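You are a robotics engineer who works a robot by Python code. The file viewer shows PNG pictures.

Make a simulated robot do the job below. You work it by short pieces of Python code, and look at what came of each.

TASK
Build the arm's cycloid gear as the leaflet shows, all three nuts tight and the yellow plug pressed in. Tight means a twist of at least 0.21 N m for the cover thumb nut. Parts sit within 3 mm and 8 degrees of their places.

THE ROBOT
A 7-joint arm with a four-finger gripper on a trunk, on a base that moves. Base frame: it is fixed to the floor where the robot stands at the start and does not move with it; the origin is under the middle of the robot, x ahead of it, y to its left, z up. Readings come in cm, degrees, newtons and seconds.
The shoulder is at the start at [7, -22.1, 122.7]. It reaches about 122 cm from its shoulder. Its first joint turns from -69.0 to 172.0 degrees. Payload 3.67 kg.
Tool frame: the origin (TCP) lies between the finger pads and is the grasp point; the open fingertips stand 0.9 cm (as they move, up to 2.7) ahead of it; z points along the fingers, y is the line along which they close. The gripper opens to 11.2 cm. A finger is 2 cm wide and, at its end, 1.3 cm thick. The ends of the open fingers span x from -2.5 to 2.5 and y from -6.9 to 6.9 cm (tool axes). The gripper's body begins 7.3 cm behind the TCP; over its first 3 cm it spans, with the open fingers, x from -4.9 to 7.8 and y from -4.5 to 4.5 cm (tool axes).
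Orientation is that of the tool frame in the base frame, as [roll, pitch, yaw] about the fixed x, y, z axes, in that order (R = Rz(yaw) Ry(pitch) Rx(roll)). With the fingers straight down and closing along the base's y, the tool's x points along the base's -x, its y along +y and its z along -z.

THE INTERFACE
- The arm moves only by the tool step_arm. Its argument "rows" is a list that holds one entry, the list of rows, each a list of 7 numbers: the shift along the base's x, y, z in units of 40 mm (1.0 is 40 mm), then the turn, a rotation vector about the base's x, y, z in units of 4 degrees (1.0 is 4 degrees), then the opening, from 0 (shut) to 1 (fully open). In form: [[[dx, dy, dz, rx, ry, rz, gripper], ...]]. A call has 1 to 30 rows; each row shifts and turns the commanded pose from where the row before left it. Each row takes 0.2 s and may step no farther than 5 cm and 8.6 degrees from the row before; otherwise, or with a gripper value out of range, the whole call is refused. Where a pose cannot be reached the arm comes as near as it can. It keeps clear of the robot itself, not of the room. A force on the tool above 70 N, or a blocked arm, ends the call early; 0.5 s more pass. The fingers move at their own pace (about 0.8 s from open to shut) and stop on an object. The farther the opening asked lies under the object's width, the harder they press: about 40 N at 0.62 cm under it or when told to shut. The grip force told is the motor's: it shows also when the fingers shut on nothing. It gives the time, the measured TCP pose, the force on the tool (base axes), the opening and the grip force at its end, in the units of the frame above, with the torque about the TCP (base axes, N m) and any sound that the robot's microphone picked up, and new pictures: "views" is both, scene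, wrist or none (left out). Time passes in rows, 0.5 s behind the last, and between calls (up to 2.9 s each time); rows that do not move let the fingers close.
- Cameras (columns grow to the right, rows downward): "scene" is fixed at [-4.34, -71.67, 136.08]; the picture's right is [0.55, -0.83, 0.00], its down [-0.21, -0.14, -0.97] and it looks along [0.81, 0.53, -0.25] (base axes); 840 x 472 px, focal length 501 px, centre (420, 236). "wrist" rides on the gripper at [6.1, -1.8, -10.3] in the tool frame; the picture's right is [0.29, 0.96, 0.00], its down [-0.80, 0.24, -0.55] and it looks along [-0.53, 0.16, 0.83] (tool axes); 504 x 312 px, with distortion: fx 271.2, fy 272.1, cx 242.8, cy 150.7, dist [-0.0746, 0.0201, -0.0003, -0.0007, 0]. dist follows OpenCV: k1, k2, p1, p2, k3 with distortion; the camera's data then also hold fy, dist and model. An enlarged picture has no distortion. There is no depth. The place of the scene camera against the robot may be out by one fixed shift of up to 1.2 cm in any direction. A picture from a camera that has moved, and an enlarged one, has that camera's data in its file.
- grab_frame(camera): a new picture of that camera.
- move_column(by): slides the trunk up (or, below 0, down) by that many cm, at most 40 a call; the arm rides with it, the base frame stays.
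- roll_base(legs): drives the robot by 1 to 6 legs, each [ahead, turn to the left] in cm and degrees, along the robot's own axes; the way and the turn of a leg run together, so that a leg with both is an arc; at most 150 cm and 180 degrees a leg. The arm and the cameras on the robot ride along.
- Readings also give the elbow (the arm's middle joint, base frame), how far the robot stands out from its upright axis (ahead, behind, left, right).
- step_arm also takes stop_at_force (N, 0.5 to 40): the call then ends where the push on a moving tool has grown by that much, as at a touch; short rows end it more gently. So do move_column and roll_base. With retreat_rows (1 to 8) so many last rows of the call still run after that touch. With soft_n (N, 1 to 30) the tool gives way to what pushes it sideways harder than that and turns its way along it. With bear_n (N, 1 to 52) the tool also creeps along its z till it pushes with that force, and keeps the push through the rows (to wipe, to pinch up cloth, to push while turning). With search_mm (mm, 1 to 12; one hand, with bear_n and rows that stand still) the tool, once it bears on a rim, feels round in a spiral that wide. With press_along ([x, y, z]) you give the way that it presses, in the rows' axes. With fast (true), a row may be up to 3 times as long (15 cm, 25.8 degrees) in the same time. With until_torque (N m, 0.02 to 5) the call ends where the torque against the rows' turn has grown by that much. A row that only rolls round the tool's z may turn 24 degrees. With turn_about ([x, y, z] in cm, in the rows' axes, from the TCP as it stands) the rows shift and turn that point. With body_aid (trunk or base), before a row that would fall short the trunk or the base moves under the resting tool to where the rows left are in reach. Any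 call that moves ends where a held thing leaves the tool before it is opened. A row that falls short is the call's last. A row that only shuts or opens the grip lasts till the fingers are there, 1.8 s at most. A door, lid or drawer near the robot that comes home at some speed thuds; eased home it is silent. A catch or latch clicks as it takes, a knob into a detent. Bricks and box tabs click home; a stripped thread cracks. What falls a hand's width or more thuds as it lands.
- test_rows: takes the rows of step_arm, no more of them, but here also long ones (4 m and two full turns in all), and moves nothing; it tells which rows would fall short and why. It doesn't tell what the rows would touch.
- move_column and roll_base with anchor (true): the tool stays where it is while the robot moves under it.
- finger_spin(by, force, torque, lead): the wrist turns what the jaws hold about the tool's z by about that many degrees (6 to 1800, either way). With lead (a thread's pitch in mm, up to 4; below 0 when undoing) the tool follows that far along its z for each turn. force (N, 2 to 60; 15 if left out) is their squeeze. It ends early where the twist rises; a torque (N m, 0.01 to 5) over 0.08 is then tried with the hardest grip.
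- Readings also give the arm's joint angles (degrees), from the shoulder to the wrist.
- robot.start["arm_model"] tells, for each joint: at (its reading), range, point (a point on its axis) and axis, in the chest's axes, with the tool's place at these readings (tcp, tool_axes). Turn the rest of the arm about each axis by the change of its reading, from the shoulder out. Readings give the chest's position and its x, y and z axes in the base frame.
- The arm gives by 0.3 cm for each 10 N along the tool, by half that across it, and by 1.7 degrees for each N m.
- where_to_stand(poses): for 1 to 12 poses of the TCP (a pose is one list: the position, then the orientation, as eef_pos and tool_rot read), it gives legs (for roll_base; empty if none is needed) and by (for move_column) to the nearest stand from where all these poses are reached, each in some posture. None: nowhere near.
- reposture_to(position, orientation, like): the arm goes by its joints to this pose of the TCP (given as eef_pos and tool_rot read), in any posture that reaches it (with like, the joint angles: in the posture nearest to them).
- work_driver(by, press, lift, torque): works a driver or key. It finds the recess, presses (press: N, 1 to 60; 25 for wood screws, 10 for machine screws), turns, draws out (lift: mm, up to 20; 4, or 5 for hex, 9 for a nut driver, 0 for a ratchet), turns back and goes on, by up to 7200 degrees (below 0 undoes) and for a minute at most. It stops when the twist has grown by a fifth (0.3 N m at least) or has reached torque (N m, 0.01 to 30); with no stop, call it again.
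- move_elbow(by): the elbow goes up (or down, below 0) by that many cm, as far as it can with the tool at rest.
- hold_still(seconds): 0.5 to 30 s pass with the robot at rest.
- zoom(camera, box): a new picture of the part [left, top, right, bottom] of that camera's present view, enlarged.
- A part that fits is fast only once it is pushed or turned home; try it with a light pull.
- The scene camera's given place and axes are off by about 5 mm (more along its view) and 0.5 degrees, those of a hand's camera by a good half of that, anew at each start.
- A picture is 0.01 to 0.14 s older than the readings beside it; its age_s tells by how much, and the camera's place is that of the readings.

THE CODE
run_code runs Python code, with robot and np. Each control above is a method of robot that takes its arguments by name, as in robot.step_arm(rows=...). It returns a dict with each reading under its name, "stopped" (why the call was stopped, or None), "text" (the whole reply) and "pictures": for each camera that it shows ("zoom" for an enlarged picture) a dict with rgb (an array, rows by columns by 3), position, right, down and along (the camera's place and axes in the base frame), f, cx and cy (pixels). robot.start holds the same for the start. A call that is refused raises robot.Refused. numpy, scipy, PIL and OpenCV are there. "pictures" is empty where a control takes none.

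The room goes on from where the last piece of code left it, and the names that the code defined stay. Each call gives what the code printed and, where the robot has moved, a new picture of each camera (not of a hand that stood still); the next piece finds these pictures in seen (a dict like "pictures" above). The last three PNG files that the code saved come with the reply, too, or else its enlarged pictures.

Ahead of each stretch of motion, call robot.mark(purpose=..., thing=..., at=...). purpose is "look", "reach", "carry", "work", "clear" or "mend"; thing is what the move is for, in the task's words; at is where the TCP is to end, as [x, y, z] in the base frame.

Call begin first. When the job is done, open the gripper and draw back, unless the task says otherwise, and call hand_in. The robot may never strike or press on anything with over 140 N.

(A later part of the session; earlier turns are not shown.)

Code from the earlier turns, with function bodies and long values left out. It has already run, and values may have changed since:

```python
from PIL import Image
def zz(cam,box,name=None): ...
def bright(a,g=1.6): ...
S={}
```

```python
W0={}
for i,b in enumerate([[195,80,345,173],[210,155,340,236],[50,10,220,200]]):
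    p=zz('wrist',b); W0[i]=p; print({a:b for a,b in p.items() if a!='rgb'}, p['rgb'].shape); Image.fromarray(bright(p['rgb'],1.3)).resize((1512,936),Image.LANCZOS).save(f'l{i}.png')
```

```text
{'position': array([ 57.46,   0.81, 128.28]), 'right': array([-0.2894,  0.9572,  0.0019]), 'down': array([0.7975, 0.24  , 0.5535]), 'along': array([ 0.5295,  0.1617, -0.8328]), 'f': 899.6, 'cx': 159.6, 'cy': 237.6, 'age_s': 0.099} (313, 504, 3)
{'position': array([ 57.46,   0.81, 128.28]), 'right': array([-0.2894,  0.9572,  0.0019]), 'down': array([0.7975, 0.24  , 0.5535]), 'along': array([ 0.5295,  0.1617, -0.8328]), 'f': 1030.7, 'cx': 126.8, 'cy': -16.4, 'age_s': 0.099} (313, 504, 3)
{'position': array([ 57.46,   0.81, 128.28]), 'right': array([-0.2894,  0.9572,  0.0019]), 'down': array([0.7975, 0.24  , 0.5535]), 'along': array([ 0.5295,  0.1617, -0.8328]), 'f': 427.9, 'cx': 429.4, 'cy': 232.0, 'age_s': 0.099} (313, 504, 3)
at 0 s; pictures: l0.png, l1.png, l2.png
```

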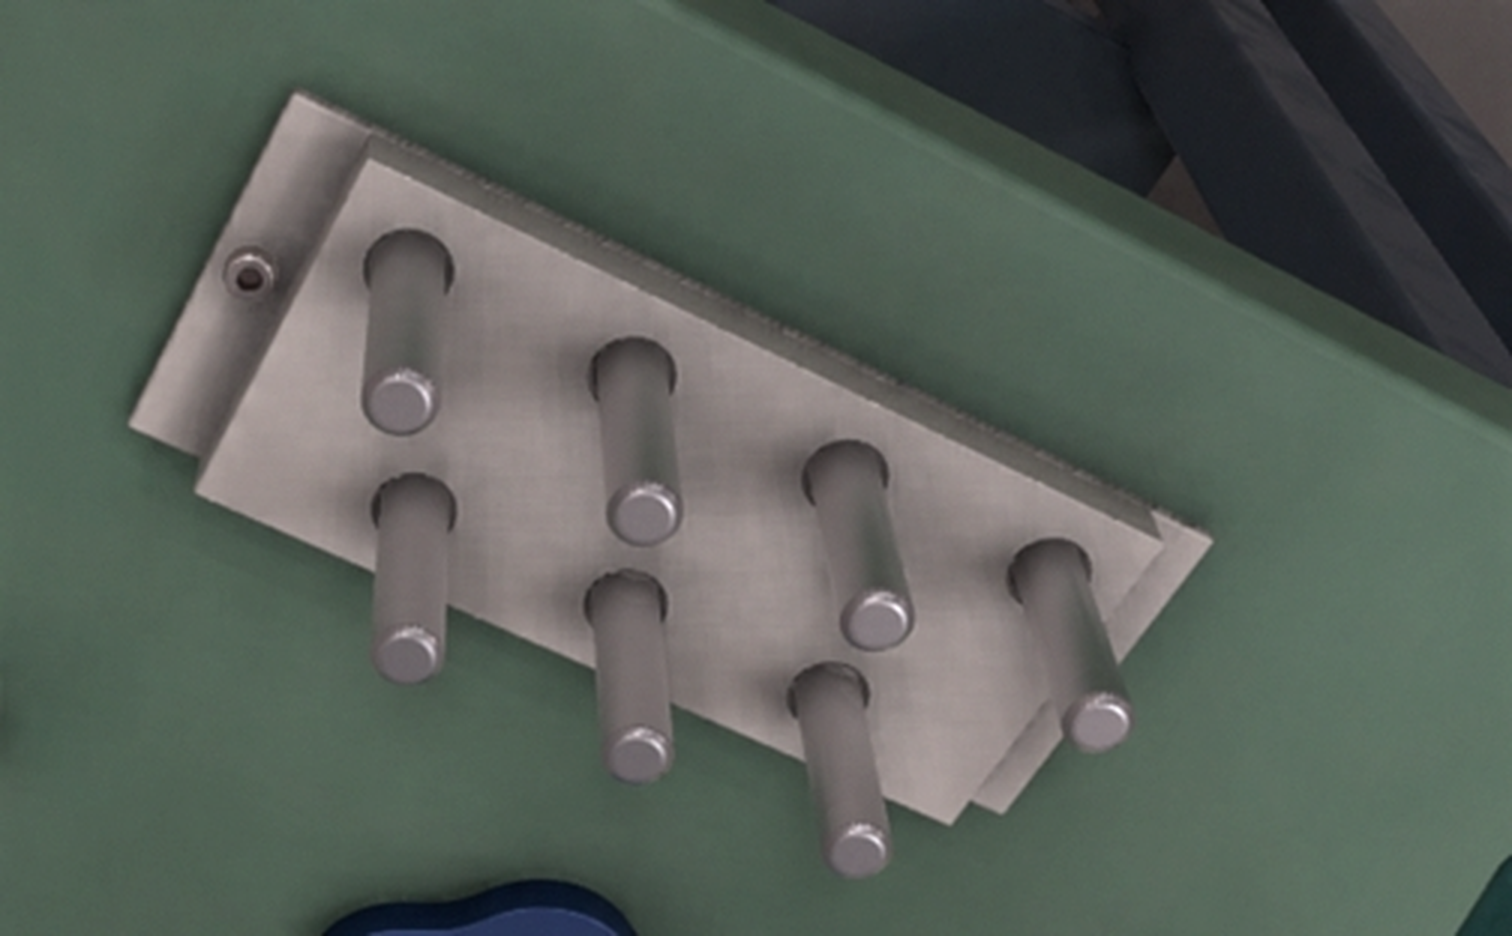

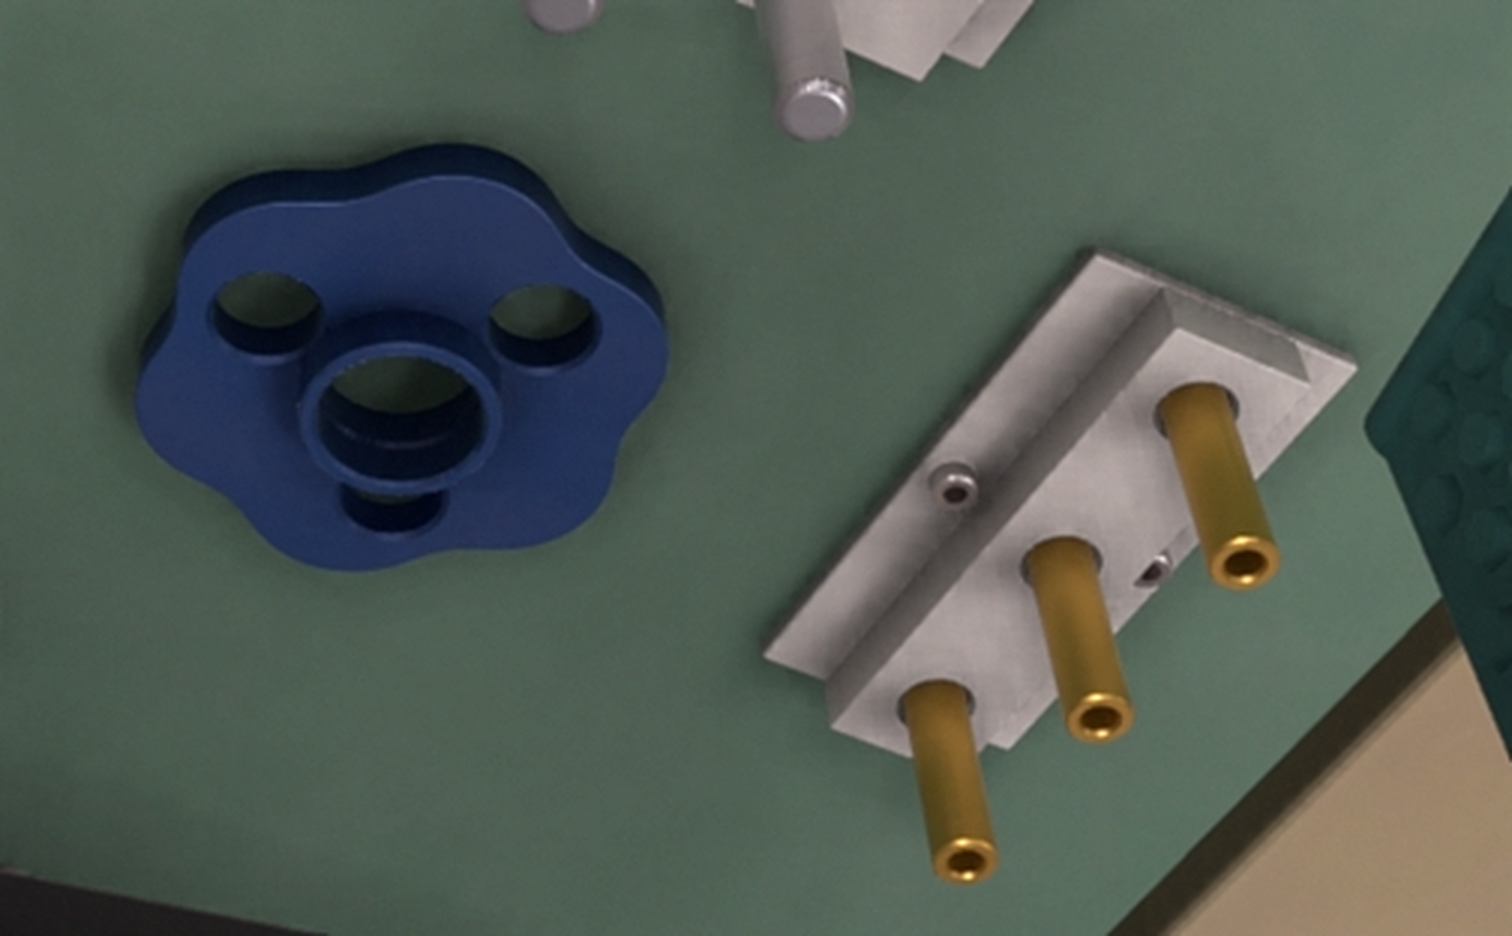

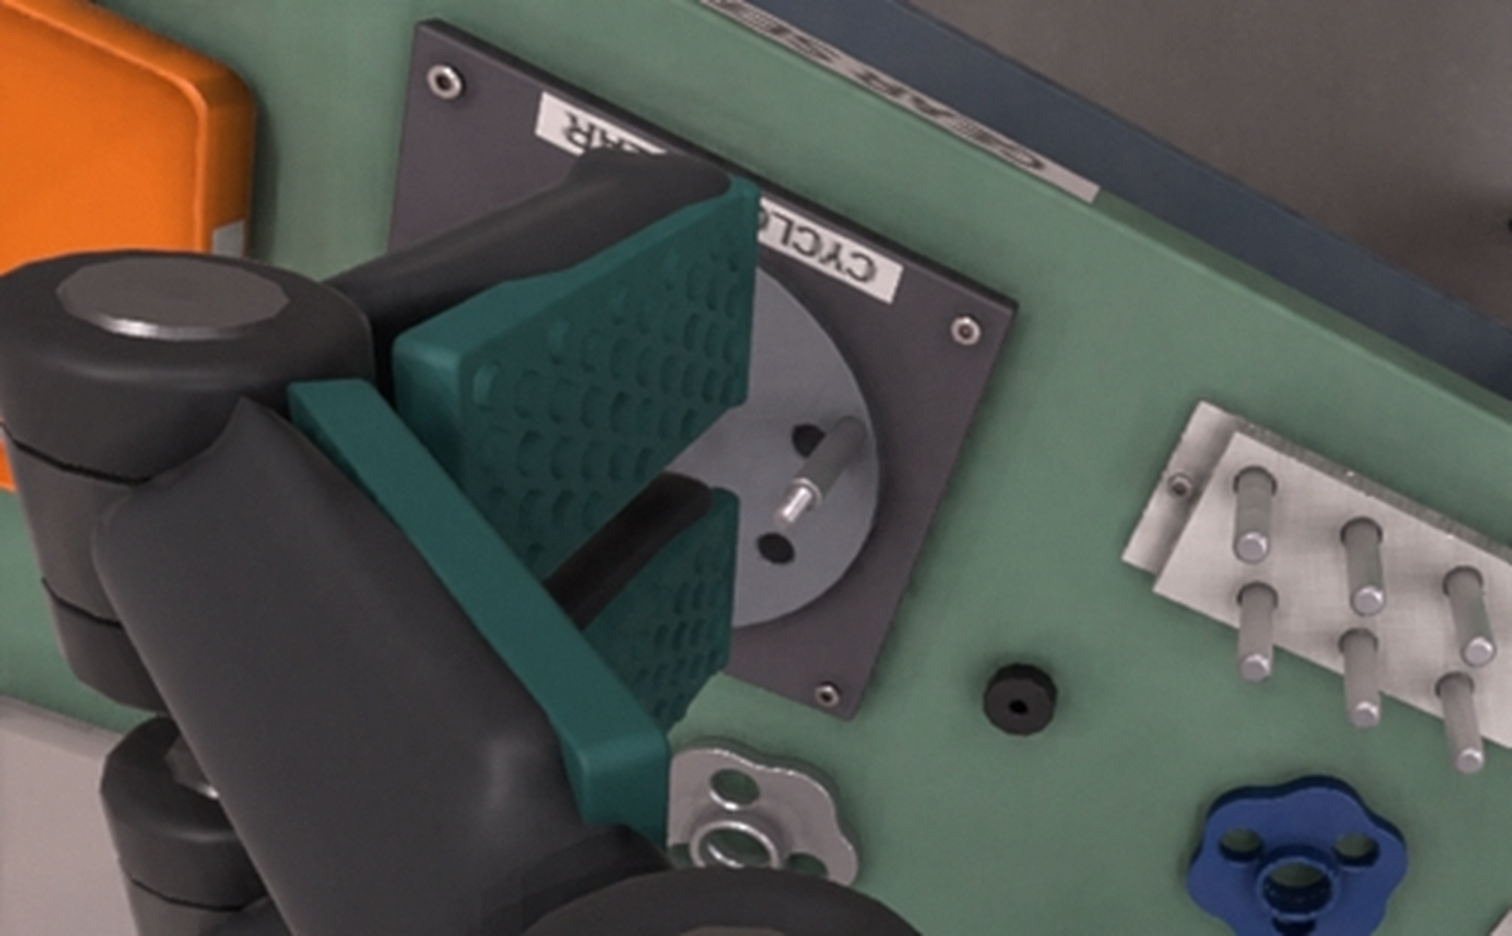

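```python
import cv2
from scipy.spatial.transform import Rotation as Rot
from scipy.optimize import least_squares
np.set_printoptions(precision=2,suppress=True,linewidth=160)
def ray(p,u,v,s=1):
    u=(u+.5)/s-.5; v=(v+.5)/s-.5
    if 'dist' in p and p.get('dist') is not None:
        K=np.array([[p['f'],0,p['cx']],[0,p.get('fy',p['f']),p['cy']],[0,0,1]])
        x,y=cv2.undistortPoints(np.array([[[u,v]]],float),K,np.array(p['dist'],float))[0,0]
    else:
        x=(u-p['cx'])/p['f']; y=(v-p['cy'])/p['f']
    d=p['right']*x+p['down']*y+p['along']
    return np.array(p['position'],float),d/np.linalg.norm(d)
def tri(*rs):
    A=np.zeros((3,3));b=np.zeros(3)
    for o,d in rs:
        M=np.eye(3)-np.outer(d,d);A+=M;b+=M@o
    X=np.linalg.solve(A,b)
    return X,[round(float(np.linalg.norm(np.cross(X-o,d))),2) for o,d in rs]
def onz(r,z):
    o,d=r;return o+d*(z-o[2])/d[2]
def proj(p,X,s=1):
    X=np.atleast_2d(X)-p['position']
    c=np.stack([X@p['right'],X@p['down'],X@p['along']],1)
    x=c[:,0]/c[:,2];y=c[:,1]/c[:,2]
    if p.get('dist') is not None:
        k1,k2,p1,p2,k3=p['dist'];r2=x*x+y*y;g=1+k1*r2+k2*r2*r2
        x,y=x*g+2*p1*x*y+p2*(r2+2*x*x),y*g+p1*(r2+2*y*y)+2*p2*x*y
    return (np.stack([p['f']*x+p['cx'],p.get('fy',p['f'])*y+p['cy']],1)+.5)*s-.5
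sp=[(638,478),(511,425),(390,374),(276,326),(734,400),(610,350),(491,302)]
wp=[(400,403),(643,514),(876,620),(1098,722),(407,656),(639,755),(857,852)]
for a,b in zip(sp,wp): print(tri(ray(S[0],*a,2),ray(W0[0],*b,3)))
for a,b in zip([(383,168),(531,128),(672,89)],[(1243,563),(1099,718),(965,861)]): print(tri(ray(S[0],*a,2),ray(W0[1],*b,3)))
print('rack corner top',tri(ray(S[0],637,746,2),ray(W0[0],369,160,3)),tri(ray(S[0],906,646,2),ray(W0[0],196,491,3)))
print('flange',tri(ray(S[0],681,824,2),ray(W0[0],295,95,3)),tri(ray(S[0],951,720,2),ray(W0[0],129,424,3)))
print('blue',tri(ray(S[0],942,366,2),ray(W0[1],400,416,3)))
print('screws',tri(ray(S[1],209,578,2),ray(W0[2],965,331,3)),tri(ray(S[1],823,866,2),ray(W0[2],443,81,3)))
print('stud',tri(ray(S[1],466,160,2),ray(W0[2],787,517,3)))
p=zz('scene',[240,110,360,215]); Image.fromarray(bright(p['rgb'],2.2)).resize((1680,944),Image.LANCZOS).save('l0.png')
p=zz('wrist',[310,105,504,275]); Image.fromarray(bright(p['rgb'],1.8)).resize((1512,936),Image.LANCZOS).save('l1.png')
```

```text
(array([75.38,  4.64, 93.23]), [0.54, 0.54])
(array([76.01,  8.6 , 93.34]), [0.5, 0.5])
(array([76.65, 12.56, 93.44]), [0.48, 0.48])
(array([77.33, 16.51, 93.52]), [0.46, 0.46])
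(array([79.6 ,  5.93, 93.21]), [0.57, 0.57])
(array([80.25,  9.92, 93.31]), [0.57, 0.57])
(array([80.9 , 13.88, 93.42]), [0.52, 0.52])
(array([87.85, 24.03, 92.63]), [0.52, 0.52])
(array([92.  , 23.38, 92.52]), [0.57, 0.57])
(array([96.12, 22.7 , 92.44]), [0.61, 0.61])
rack corner top (array([73.84,  3.56, 88.4 ]), [0.55, 0.55]) (array([80.47,  2.34, 88.35]), [0.6, 0.6])
flange (array([73.61,  2.24, 87.18]), [0.54, 0.54]) (array([80.21,  0.99, 87.15]), [0.6, 0.6])
blue (array([92.24, 11.22, 88.85]), [0.66, 0.66])
screws (array([73.1 , -5.56, 88.29]), [0.59, 0.59]) (array([ 70.36, -21.11,  88.03]), [0.65, 0.65])
stud (array([77.18, -8.51, 95.69]), [0.75, 0.75])
at 0 s; pictures: l0.png, l1.png
```

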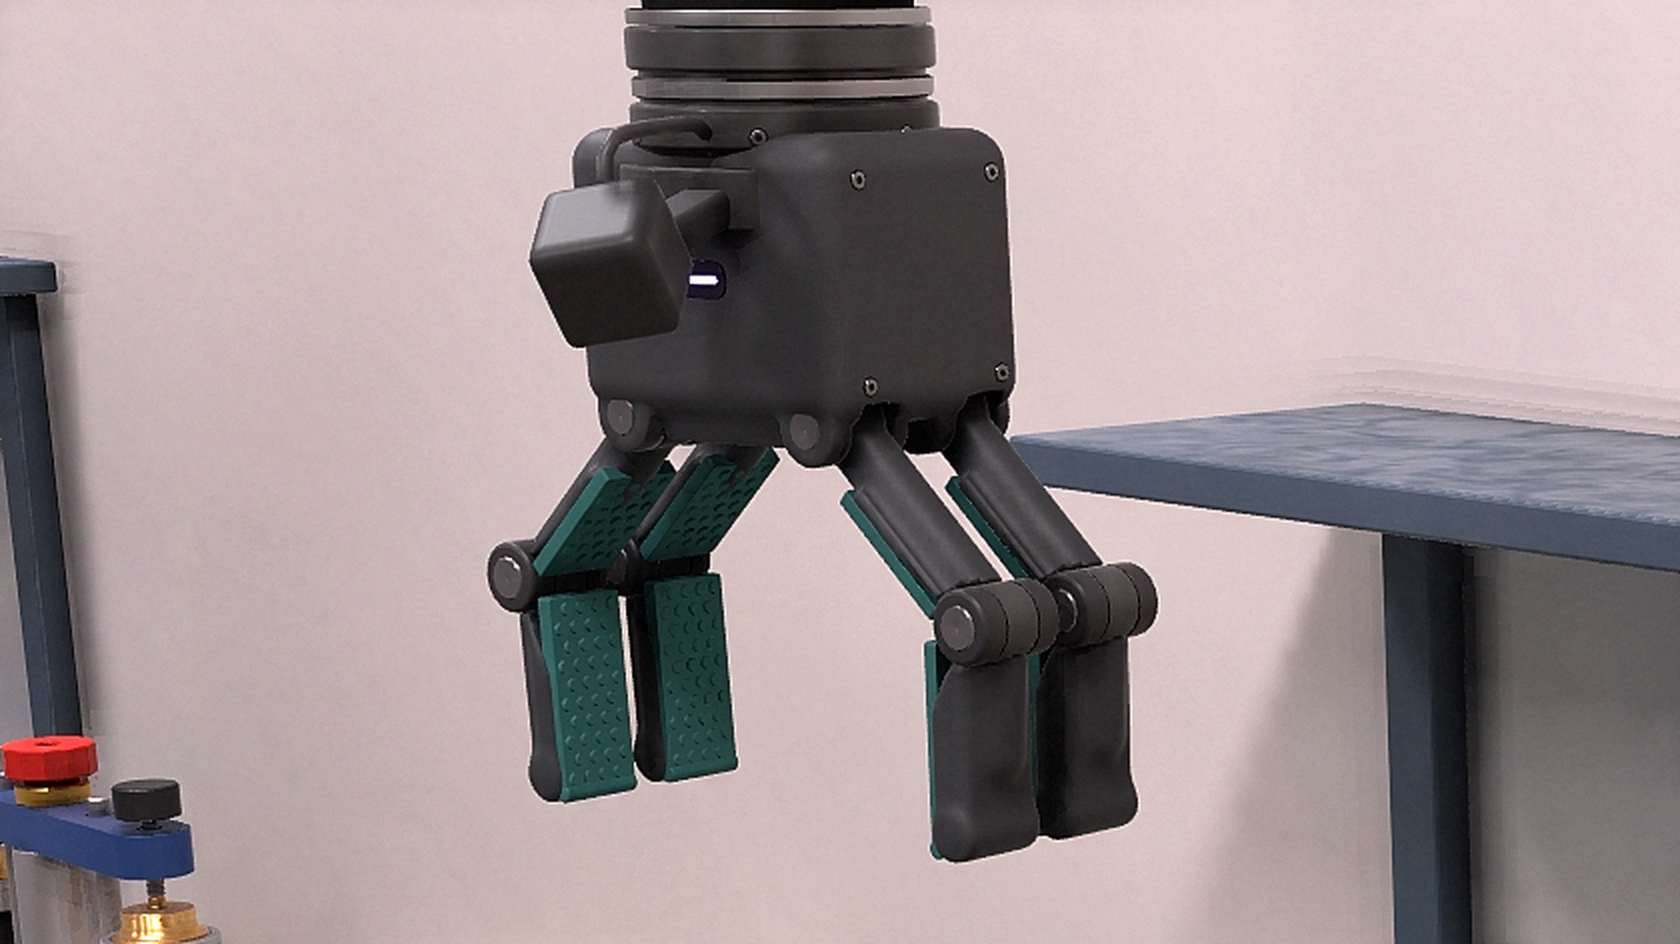

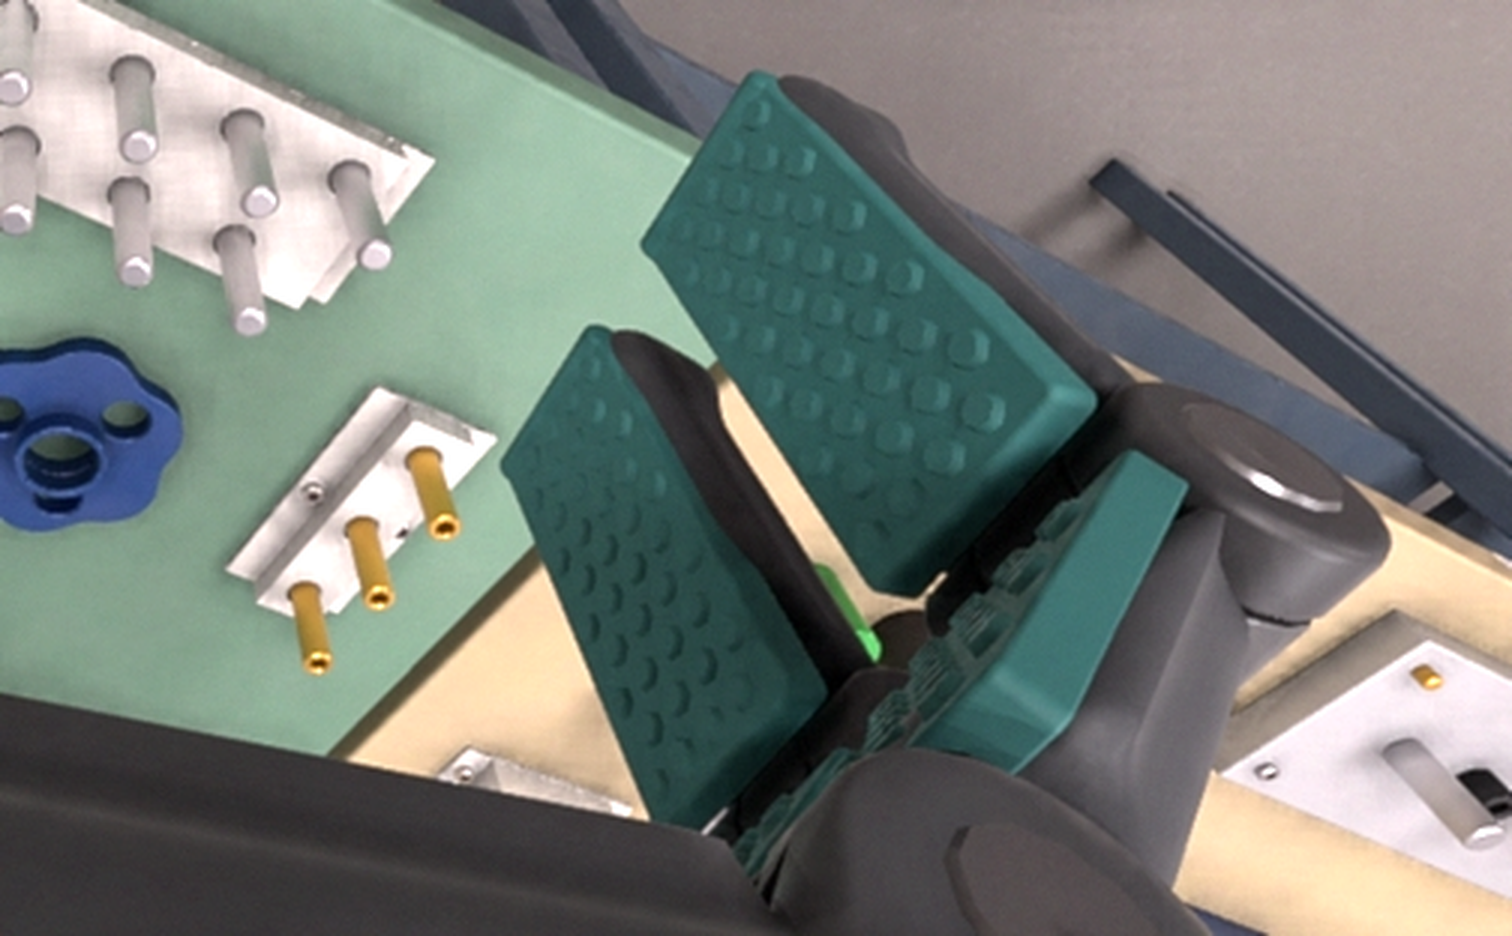

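```python
sc=robot.start['pictures']['scene']
# rough correction of the scene camera: shift it so that its rays meet the wrist's
X,_=tri(ray(S[0],*sp[0],2),ray(W0[0],*wp[0],3))
o,d=ray(S[0],*sp[0],2); q=o+d*((X-o)@d); sh=2*(X-q); print('shift',sh)
def sr(p,u,v,s=2):
    o,d=ray(p,u,v,s); return o+sh,d
def wq(p,uv,X):
    o,d=ray(p,*uv,3); return o+d*((X-o)@d)
print('pin',tri(sr(S[0],*sp[0]),ray(W0[0],*wp[0],3)))
print('flange',tri(sr(S[0],681,824),ray(W0[0],295,95,3)))
print('screw',tri(sr(S[1],209,578),ray(W0[2],965,331,3)))
print('hole',tri(sr(S[1],554,510),ray(W0[2],809,440,3)),tri(sr(S[1],724,438),ray(W0[2],775,548,3)))
zt=88.3
for n,uv in dict(h0=(554,509),h1=(724,437),h2=(957,447),h3=(1091,528),h4=(1020,631),h5=(786,669),h6=(573,611)).items(): print(n,onz(sr(S[1],*uv),zt))
for n,uv in dict(sL=(472,508),sB=(1057,438),sR=(919,700),c=(816,544),o0=(685,578),o1=(850,529),o2=(950,575)).items(): print(n,onz(sr(S[1],*uv),zt))
zb=86.3
for n,uv,h in [('plug',(323,108),2),('white',(466,220),.8),('brass',(858,311),1.8),('nut3',(1324,456),1.6),('cover',(982,556),2.6),('black',(660,810),2.3)]: print(n,onz(sr(S[2],*uv),zb+h))
for n,uv,h in [('nut1',(484,285),1.6),('nut2',(703,26),1.6),('grey',(1155,208),1.8),('blue',(176,68),1.8)]: print(n,onz(sr(S[1],*uv),zb+h))
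print('bench corners',[onz(sr(sc,*uv,1),zb) for uv in [(254,294),(362,264),(694,375)]])
print('post feet',[onz(sr(sc,*uv,1),zb) for uv in [(367,267),(678,373)]])
for z in (118,120,122,124): print(z,[onz(sr(sc,*uv,1),z) for uv in [(312,159),(351,155),(722,194),(697,208)]])
```

```text
shift [-0.79  0.65 -0.31]
pin (array([74.98,  4.96, 93.07]), [0.0, 0.0])
flange (array([73.23,  2.58, 86.99]), [0.01, 0.01])
screw (array([72.69, -5.23, 88.18]), [0.05, 0.05])
hole (array([77.61, -9.51, 88.71]), [0.12, 0.12]) (array([ 82.01, -10.31,  88.7 ]), [0.18, 0.18])
h0 [78.55 -8.94 88.3 ]
h1 [83.09 -9.74 88.3 ]
h2 [ 85.22 -13.8   88.3 ]
h3 [ 83.47 -17.91  88.3 ]
h4 [ 78.98 -19.12  88.3 ]
h5 [ 75.35 -16.44  88.3 ]
h6 [ 75.16 -11.86  88.3 ]
sL [77.72 -7.61 88.3 ]
sB [ 86.66 -15.2   88.3 ]
sR [ 75.64 -19.09  88.3 ]
c [ 80.01 -13.97  88.3 ]
o0 [ 77.44 -12.77  88.3 ]
o1 [ 80.92 -14.14  88.3 ]
o2 [ 80.27 -16.79  88.3 ]
plug [ 97.59 -24.62  88.3 ]
white [ 94.38 -31.26  87.1 ]
brass [ 92.86 -44.43  88.1 ]
nut3 [ 91.57 -57.8   87.9 ]
cover [ 79.13 -51.81  88.9 ]
black [ 64.33 -48.67  88.6 ]
nut1 [87.47 -0.57 87.9 ]
nut2 [103.08   4.69  87.9 ]
grey [ 98.59 -10.37  88.1 ]
blue [93.58 12.89 88.1 ]
bench corners [array([75.97, 36.63, 86.3 ]), array([112.46,  29.36,  86.3 ]), array([ 94.46, -67.16,  86.3 ])]
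post feet [array([110.96,  26.06,  86.3 ]), array([ 93.6 , -64.53,  86.3 ])]
118 [array([117.05,  53.96, 118.  ]), array([134.97,  52.24, 118.  ]), array([114.26, -66.41, 118.  ]), array([ 95.08, -63.67, 118.  ])]
120 [array([103.29,  39.89, 120.  ]), array([119.2 ,  38.36, 120.  ]), array([100.82, -66.92, 120.  ]), array([ 83.8, -64.5, 120. ])]
122 [array([ 89.54,  25.82, 122.  ]), array([103.43,  24.49, 122.  ]), array([ 87.38, -67.44, 122.  ]), array([ 72.51, -65.33, 122.  ])]
124 [array([ 75.78,  11.75, 124.  ]), array([ 87.66,  10.61, 124.  ]), array([ 73.94, -67.96, 124.  ]), array([ 61.23, -66.15, 124.  ])]
at 0 s; pictures: none, as the robot has not moved
```

```python
SH={}
for i,b in enumerate([[200,140,440,275],[560,170,800,385],[170,0,410,135]]):
    p=zz('scene',b); SH[i]=p; Image.fromarray(bright(p['rgb'],2)).resize((1680,944),Image.LANCZOS).save(f'l{i}.png')
```

```text
at 0 s; pictures: l0.png, l1.png, l2.png
```

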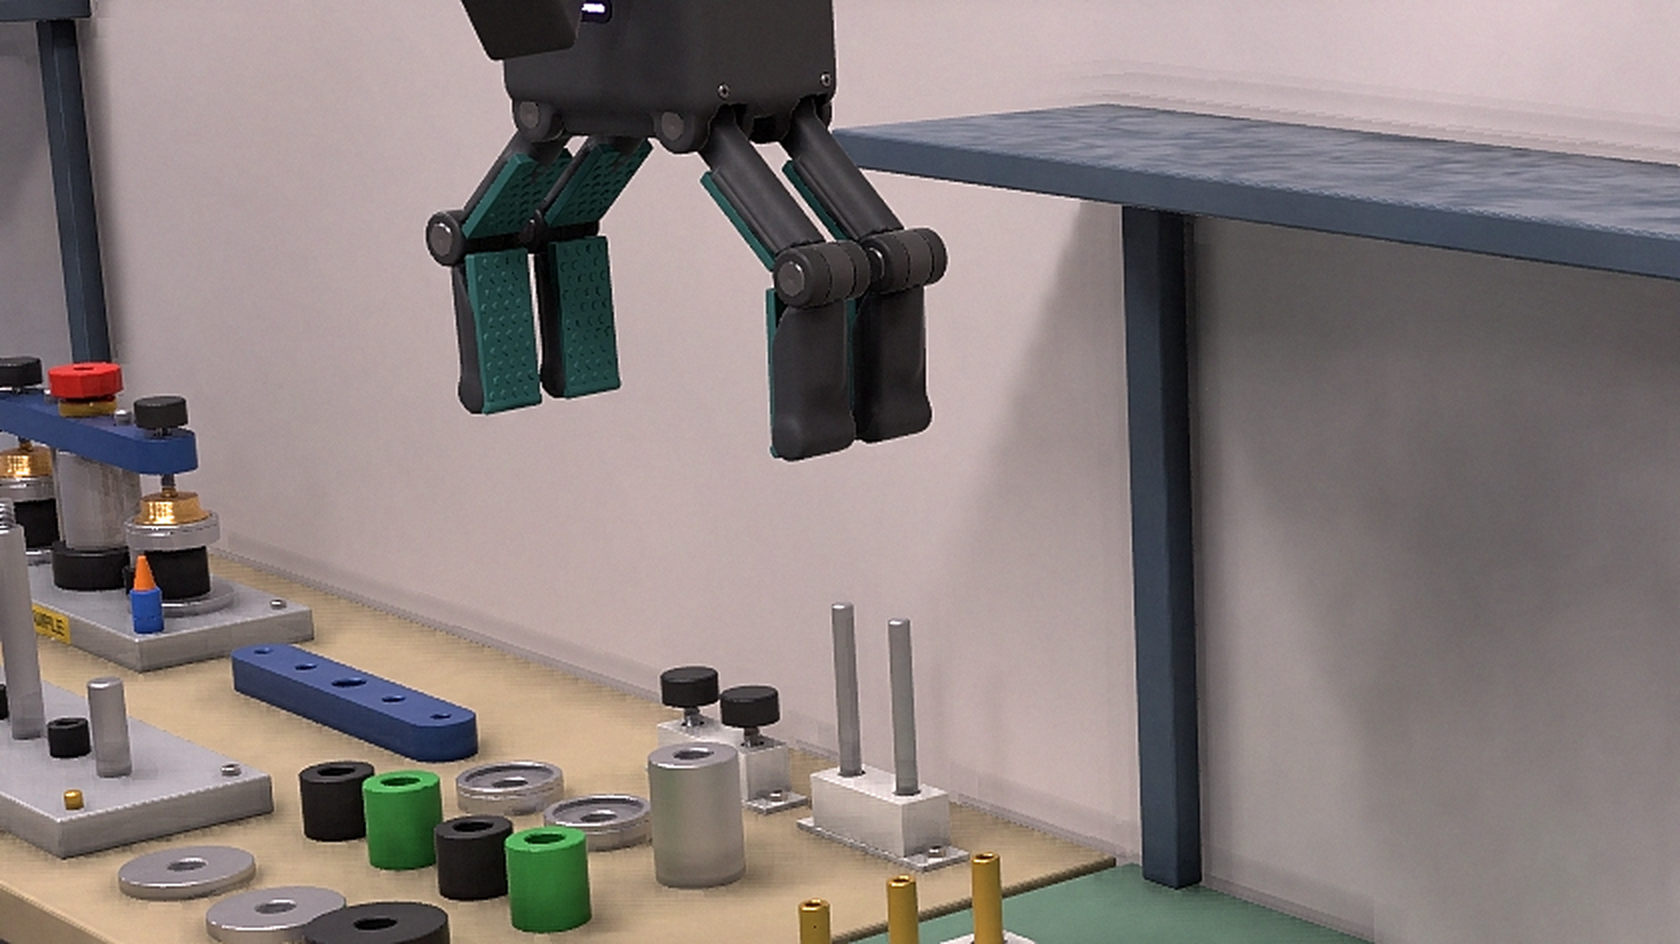

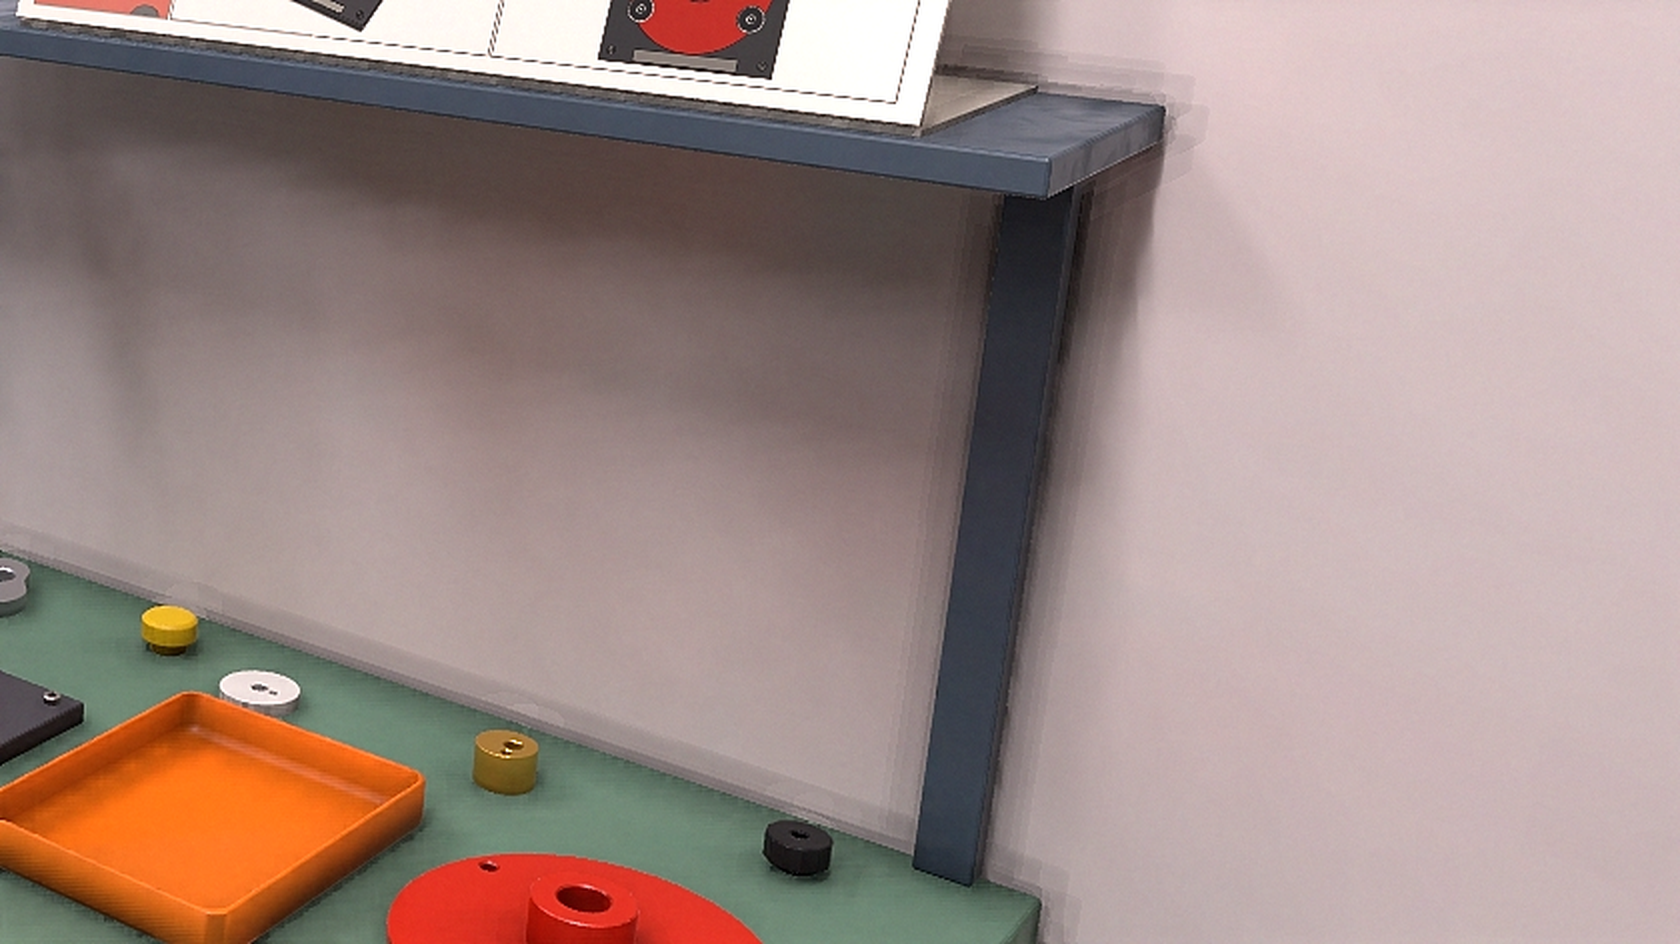

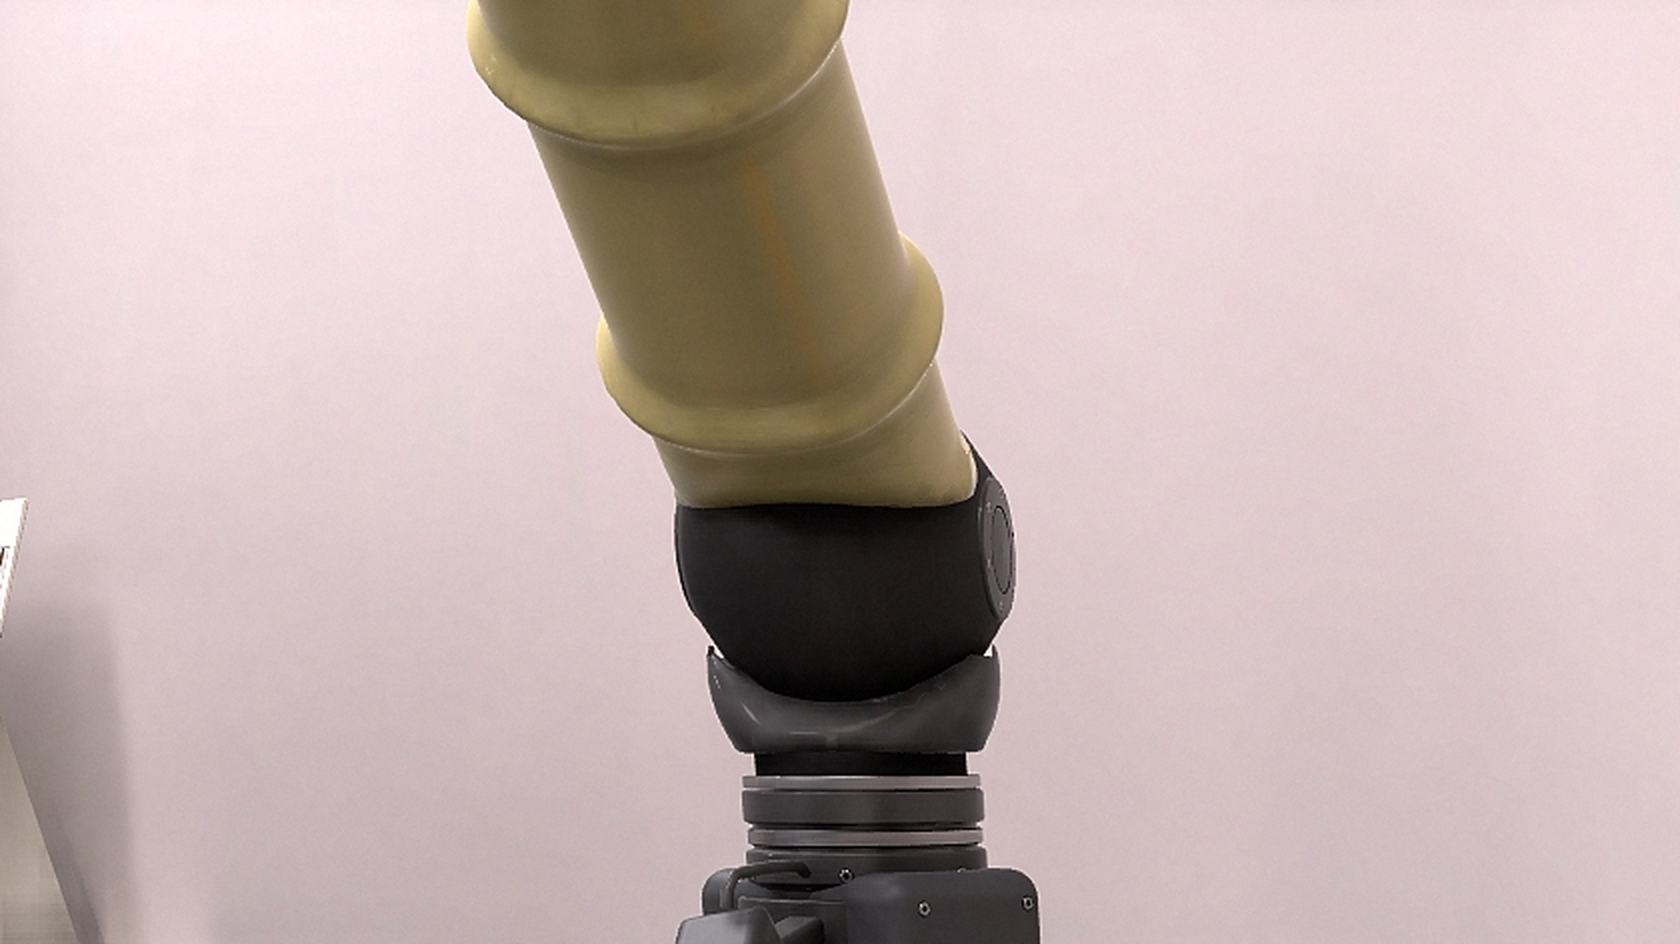

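```python
zb=86.6
c1=onz(sr(SH[1],1039,897),zb); c0=onz(sr(SH[0],1120,863),zb); print(c0,c1, np.degrees(np.arctan2(*(c0-c1)[:2])))
def onv(r,xy):
    o,d=r; t=((xy[:2]-o[:2])@d[:2])/(d[:2]@d[:2]); return o+d*t
print('shelf back right top',onv(sr(SH[1],1165,106),c1),'left',onv(sr(SH[0],1100,105),c0))
for z in (120.2,120.6,121):
    print(z,onz(sr(SH[1],1165,106),z),onz(sr(SH[1],1048,159),z),onz(sr(SH[1],3,29),z),onz(sr(SH[0],1100,105),z),onz(sr(SH[0],836,131),z))
f=onz(sr(SH[1],1048,159),120.6); print('under',onv(sr(SH[1],1046,197),f))
wc=np.array([63.66,2.66,140.02]); dd=(wc-sc['position'])@sc['along']
print(proj(SH[2],wc-sh,2), 'cm/px',dd/SH[2]['f']/2)
print(onz(sr(SH[1],914,866),zb),onz(sr(SH[1],972,884),zb))
```

```text
[111.9   29.73  86.6 ] [ 94.18 -67.13  86.6 ] 10.372710663890189
shelf back right top [ 94.18 -67.27 120.99] left [112.02  29.59 121.05]
120.2 [ 99.5  -67.07 120.2 ] [ 84.29 -64.28 120.2 ] [ 93.09 -16.06 120.2 ] [118.82  35.43 120.2 ] [103.8   37.32 120.2 ]
120.6 [ 96.81 -67.17 120.6 ] [ 81.99 -64.45 120.6 ] [ 90.56 -17.47 120.6 ] [115.63  32.7  120.6 ] [101.    34.54 120.6 ]
121 [ 94.12 -67.27 121.  ] [ 79.69 -64.62 121.  ] [ 88.04 -18.88 121.  ] [112.45  29.96 121.  ] [ 98.2   31.76 121.  ]
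under [ 82.   -64.56 119.24]
[[876.55 568.79]] cm/px 0.026694901865692934
[ 94.09 -62.24  86.6 ] [ 93.79 -64.58  86.6 ]
at 0 s; pictures: none, as the robot has not moved
```

```python
AM=robot.start['arm_model']
def fk(q,chest):
    Rm=np.eye(3);t=np.zeros(3);pts=[]
    for i in range(7):
        p=np.array(AM['point'][i]);a=np.array(AM['axis'][i]);a=a/np.linalg.norm(a)
        pts.append(Rm@p+t+chest)
        Ri=Rot.from_rotvec(a*np.radians(q[i]-AM['at'][i])).as_matrix()
        t=t+Rm@(p-Ri@p);Rm=Rm@Ri
    return Rm@np.array(AM['tcp'])+t+chest,Rm@np.array(AM['tool_axes']).T,np.array(pts)
P,Rm,pts=fk(robot.start['joint angles'],np.array(robot.start['chest position']));print(P,Rm,pts)
print(np.linalg.norm(pts[3]-pts[1]),np.linalg.norm(pts[5]-pts[3]))
T=dict(nut2=(102.5,4.3,89.7),grey=(98,-10.7,90.3),plug=(97,-24.6,90),white=(94,-31.3,89.7),brass=(92.5,-44.4,90),nut3=(91.2,-57.8,90),blue=(92.5,12,90.3),sl=(95.7,23,93.5),black=(64,-48.7,90),gear=(79.3,-14.4,100),pin=(75,5,95))
def elbow_up(sh_,w,L1=52.1,L2=48.5):
    v=w-sh_;d=np.linalg.norm(v)
    if d>L1+L2: return None
    a=(L1**2-L2**2+d*d)/(2*d);h=np.sqrt(L1**2-a*a);u=v/d;n=np.array([0,0,1.])-u*u[2];n/=np.linalg.norm(n)
    return sh_+a*u+h*n
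for dx,zs in [(8,80),(10,75),(10,80),(12,72)]:
    print(dx,zs)
    for n,p in T.items():
        w=np.array(p)+[0,0,22.15];e=elbow_up(np.array([7+dx,-22.1,zs]),w)
        print('  ',n,None if e is None else (e,round(np.degrees(np.arcsin((e-w)[2]/48.5)),1)))
print(robot.test_rows(rows=[[[2.8,0.5,-4.5,0,0,0,.3]]])['text'])
print(robot.where_to_stand(poses=[list(p)+[180,0,170] for p in T.values()])['text'])
```

```text
[ 63.56   2.58 117.98] [[-1.  0.  0.]
 [ 0.  1.  0.]
 [-0.  0. -1.]] [[  6.95 -13.69 122.68]
 [  6.95 -22.22 122.68]
 [ 13.11 -21.2  136.99]
 [ 30.44 -17.23 168.95]
 [ 42.6  -10.38 161.58]
 [ 63.51   2.59 140.13]
 [ 63.52   2.59 134.63]]
52.13178846126216 48.138758987666115
8 80
   nut2 (array([ 56.12,  -9.69, 109.49]), np.float64(-2.8))
   grey (array([ 50.27, -17.26, 118.04]), np.float64(6.6))
   plug (array([ 49.07, -23.14, 119.4 ]), np.float64(8.6))
   white (array([ 46.72, -25.79, 121.16]), np.float64(11.1))
   brass (array([ 46.58, -31.19, 120.43]), np.float64(9.8))
   nut3 (array([ 47.57, -37.36, 117.69]), np.float64(6.6))
   blue (array([ 48.33,  -7.44, 117.27]), np.float64(5.7))
   sl (array([ 54.11,  -0.24, 106.6 ]), np.float64(-10.8))
   black (array([ 24.7 , -27.36, 130.92]), np.float64(22.8))
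   gear (array([ 31.67, -20.1 , 129.32]), np.float64(8.5))
   pin (array([ 32.05, -14.4 , 128.62]), np.float64(13.7))
10 75
   nut2 (array([ 56.41,  -9.93, 106.83]), np.float64(-5.9))
   grey (array([ 50.04, -17.45, 115.01]), np.float64(3.0))
   plug (array([ 48.7 , -23.09, 116.33]), np.float64(4.9))
   white (array([ 46.23, -25.59, 117.99]), np.float64(7.3))
   brass (array([ 46.24, -30.74, 117.24]), np.float64(6.0))
   nut3 (array([ 47.55, -36.8 , 114.56]), np.float64(2.8))
   blue (array([ 48.33,  -7.95, 114.15]), np.float64(2.0))
   sl (array([ 55.04,  -0.3 , 103.14]), np.float64(-15.0))
   black (array([ 23.69, -25.89, 126.53]), np.float64(17.2))
   gear (array([ 31.25, -20.34, 125.08]), np.float64(3.5))
   pin (array([ 31.57, -15.29, 124.55]), np.float64(8.8))
10 80
   nut2 (array([ 56.16, -10.01, 112.17]), np.float64(0.4))
   grey (array([ 50.5 , -17.39, 119.62]), np.float64(8.5))
   plug (array([ 49.31, -23.11, 120.86]), np.float64(10.3))
   white (array([ 47.  , -25.68, 122.44]), np.float64(12.6))
   brass (array([ 46.9 , -30.93, 121.74]), np.float64(11.4))
   nut3 (array([ 47.96, -36.99, 119.17]), np.float64(8.3))
   blue (array([ 48.68,  -7.79, 118.81]), np.float64(7.5))
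   sl (array([ 53.9 ,  -0.96, 110.1 ]), np.float64(-6.6))
   black (array([ 25.2 , -26.74, 131.24]), np.float64(23.2))
   gear (array([ 31.79, -20.27, 129.92]), np.float64(9.2))
   pin (array([ 32.45, -14.88, 129.23]), np.float64(14.4))
12 72
   nut2 (array([ 56.59, -10.22, 106.07]), np.float64(-6.8))
   grey (array([ 50.01, -17.62, 113.63]), np.float64(1.4))
   plug (array([ 48.6 , -23.05, 114.86]), np.float64(3.2))
   white (array([ 46.07, -25.42, 116.39]), np.float64(5.4))
   brass (array([ 46.21, -30.36, 115.66]), np.float64(4.1))
   nut3 (array([ 47.73, -36.31, 113.07]), np.float64(1.1))
   blue (array([ 48.5 ,  -8.41, 112.7 ]), np.float64(0.3))
   sl (array([ 55.49,  -0.64, 102.38]), np.float64(-15.9))
   black (array([ 23.48, -24.75, 123.84]), np.float64(13.9))
   gear (array([ 31.19, -20.54, 122.63]), np.float64(0.6))
   pin (array([ 31.58, -16.01, 122.19]), np.float64(6.0))
every row is in reach
legs: [[22.5, 0.0]]
by: 0.0
at 0 s; pictures: scene, wrist
```

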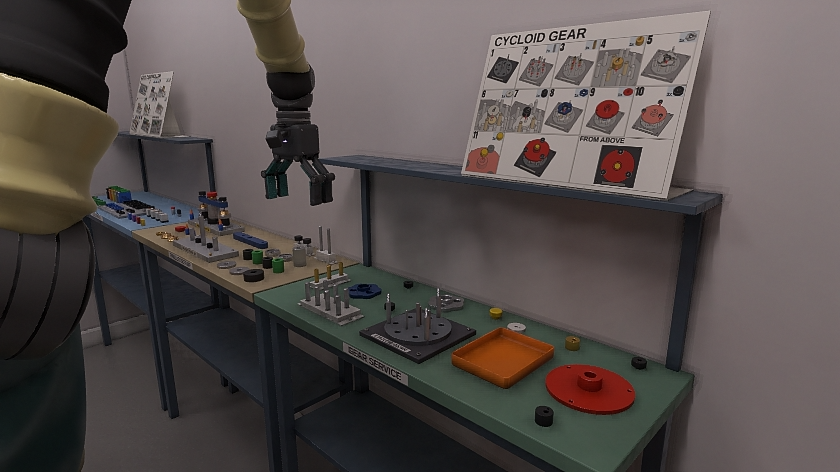

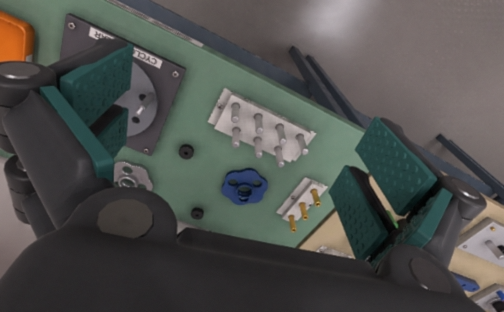

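```python
LZ=[zz('scene',[x,y,x+140,y+78]) for y in (5,50,95,130) for x in (455,520,580)]
B0=[zz('scene',b) for b in [[285,255,425,333],[350,280,490,358],[470,295,610,373],[520,345,660,433]]]
full=zz('scene',[455,5,715,200])
# leaflet corners in the first enlarged picture
cs=np.array([[195,73],[724,14],[622,470],[121,408]],float)
rs=[ray(full,*c)[1] for c in cs]
# rectangle: solve depths so that it is a parallelogram
A=np.stack([rs[1],-rs[2],rs[3]],1);t=np.linalg.solve(A,rs[0]);Pq=np.array([rs[0],rs[1]*t[0],rs[2]*t[1],rs[3]*t[2]])
e1=Pq[1]-Pq[0];e2=Pq[3]-Pq[0];print(np.linalg.norm(e1)/np.linalg.norm(e2),np.degrees(np.arccos(e1@e2/np.linalg.norm(e1)/np.linalg.norm(e2))))
Wd=3000;Hh=int(Wd*np.linalg.norm(e2)/np.linalg.norm(e1))
uu,vv=np.meshgrid(np.arange(Wd)/Wd,np.arange(Hh)/Hh)
X=sc['position']+100*(Pq[0]+uu.reshape(-1,1)*e1+vv.reshape(-1,1)*e2)
acc=np.zeros((Hh,Wd,3));ww=np.zeros((Hh,Wd,1))
for p in LZ:
    q=proj(p,X).reshape(Hh,Wd,2).astype(np.float32)
    im=cv2.remap(p['rgb'],q[...,0],q[...,1],cv2.INTER_CUBIC)
    m=((q[...,0]>3)&(q[...,0]<836)&(q[...,1]>3)&(q[...,1]<468))[...,None]
    acc+=im*m;ww+=m
LEAF=bright(acc/np.maximum(ww,1),1.6)
Image.fromarray(LEAF).save('leaf.png');print(LEAF.shape)
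Image.fromarray(LEAF[250:900,1780:2960]).resize((1770,975),Image.LANCZOS).save('l0.png')
Image.fromarray(LEAF[860:1500,30:1810]).save('l1.png')
```

```text
1.3939350617848991 89.03904427695558
(2152, 3000, 3)
at 0 s; pictures: l0.png, l1.png
```

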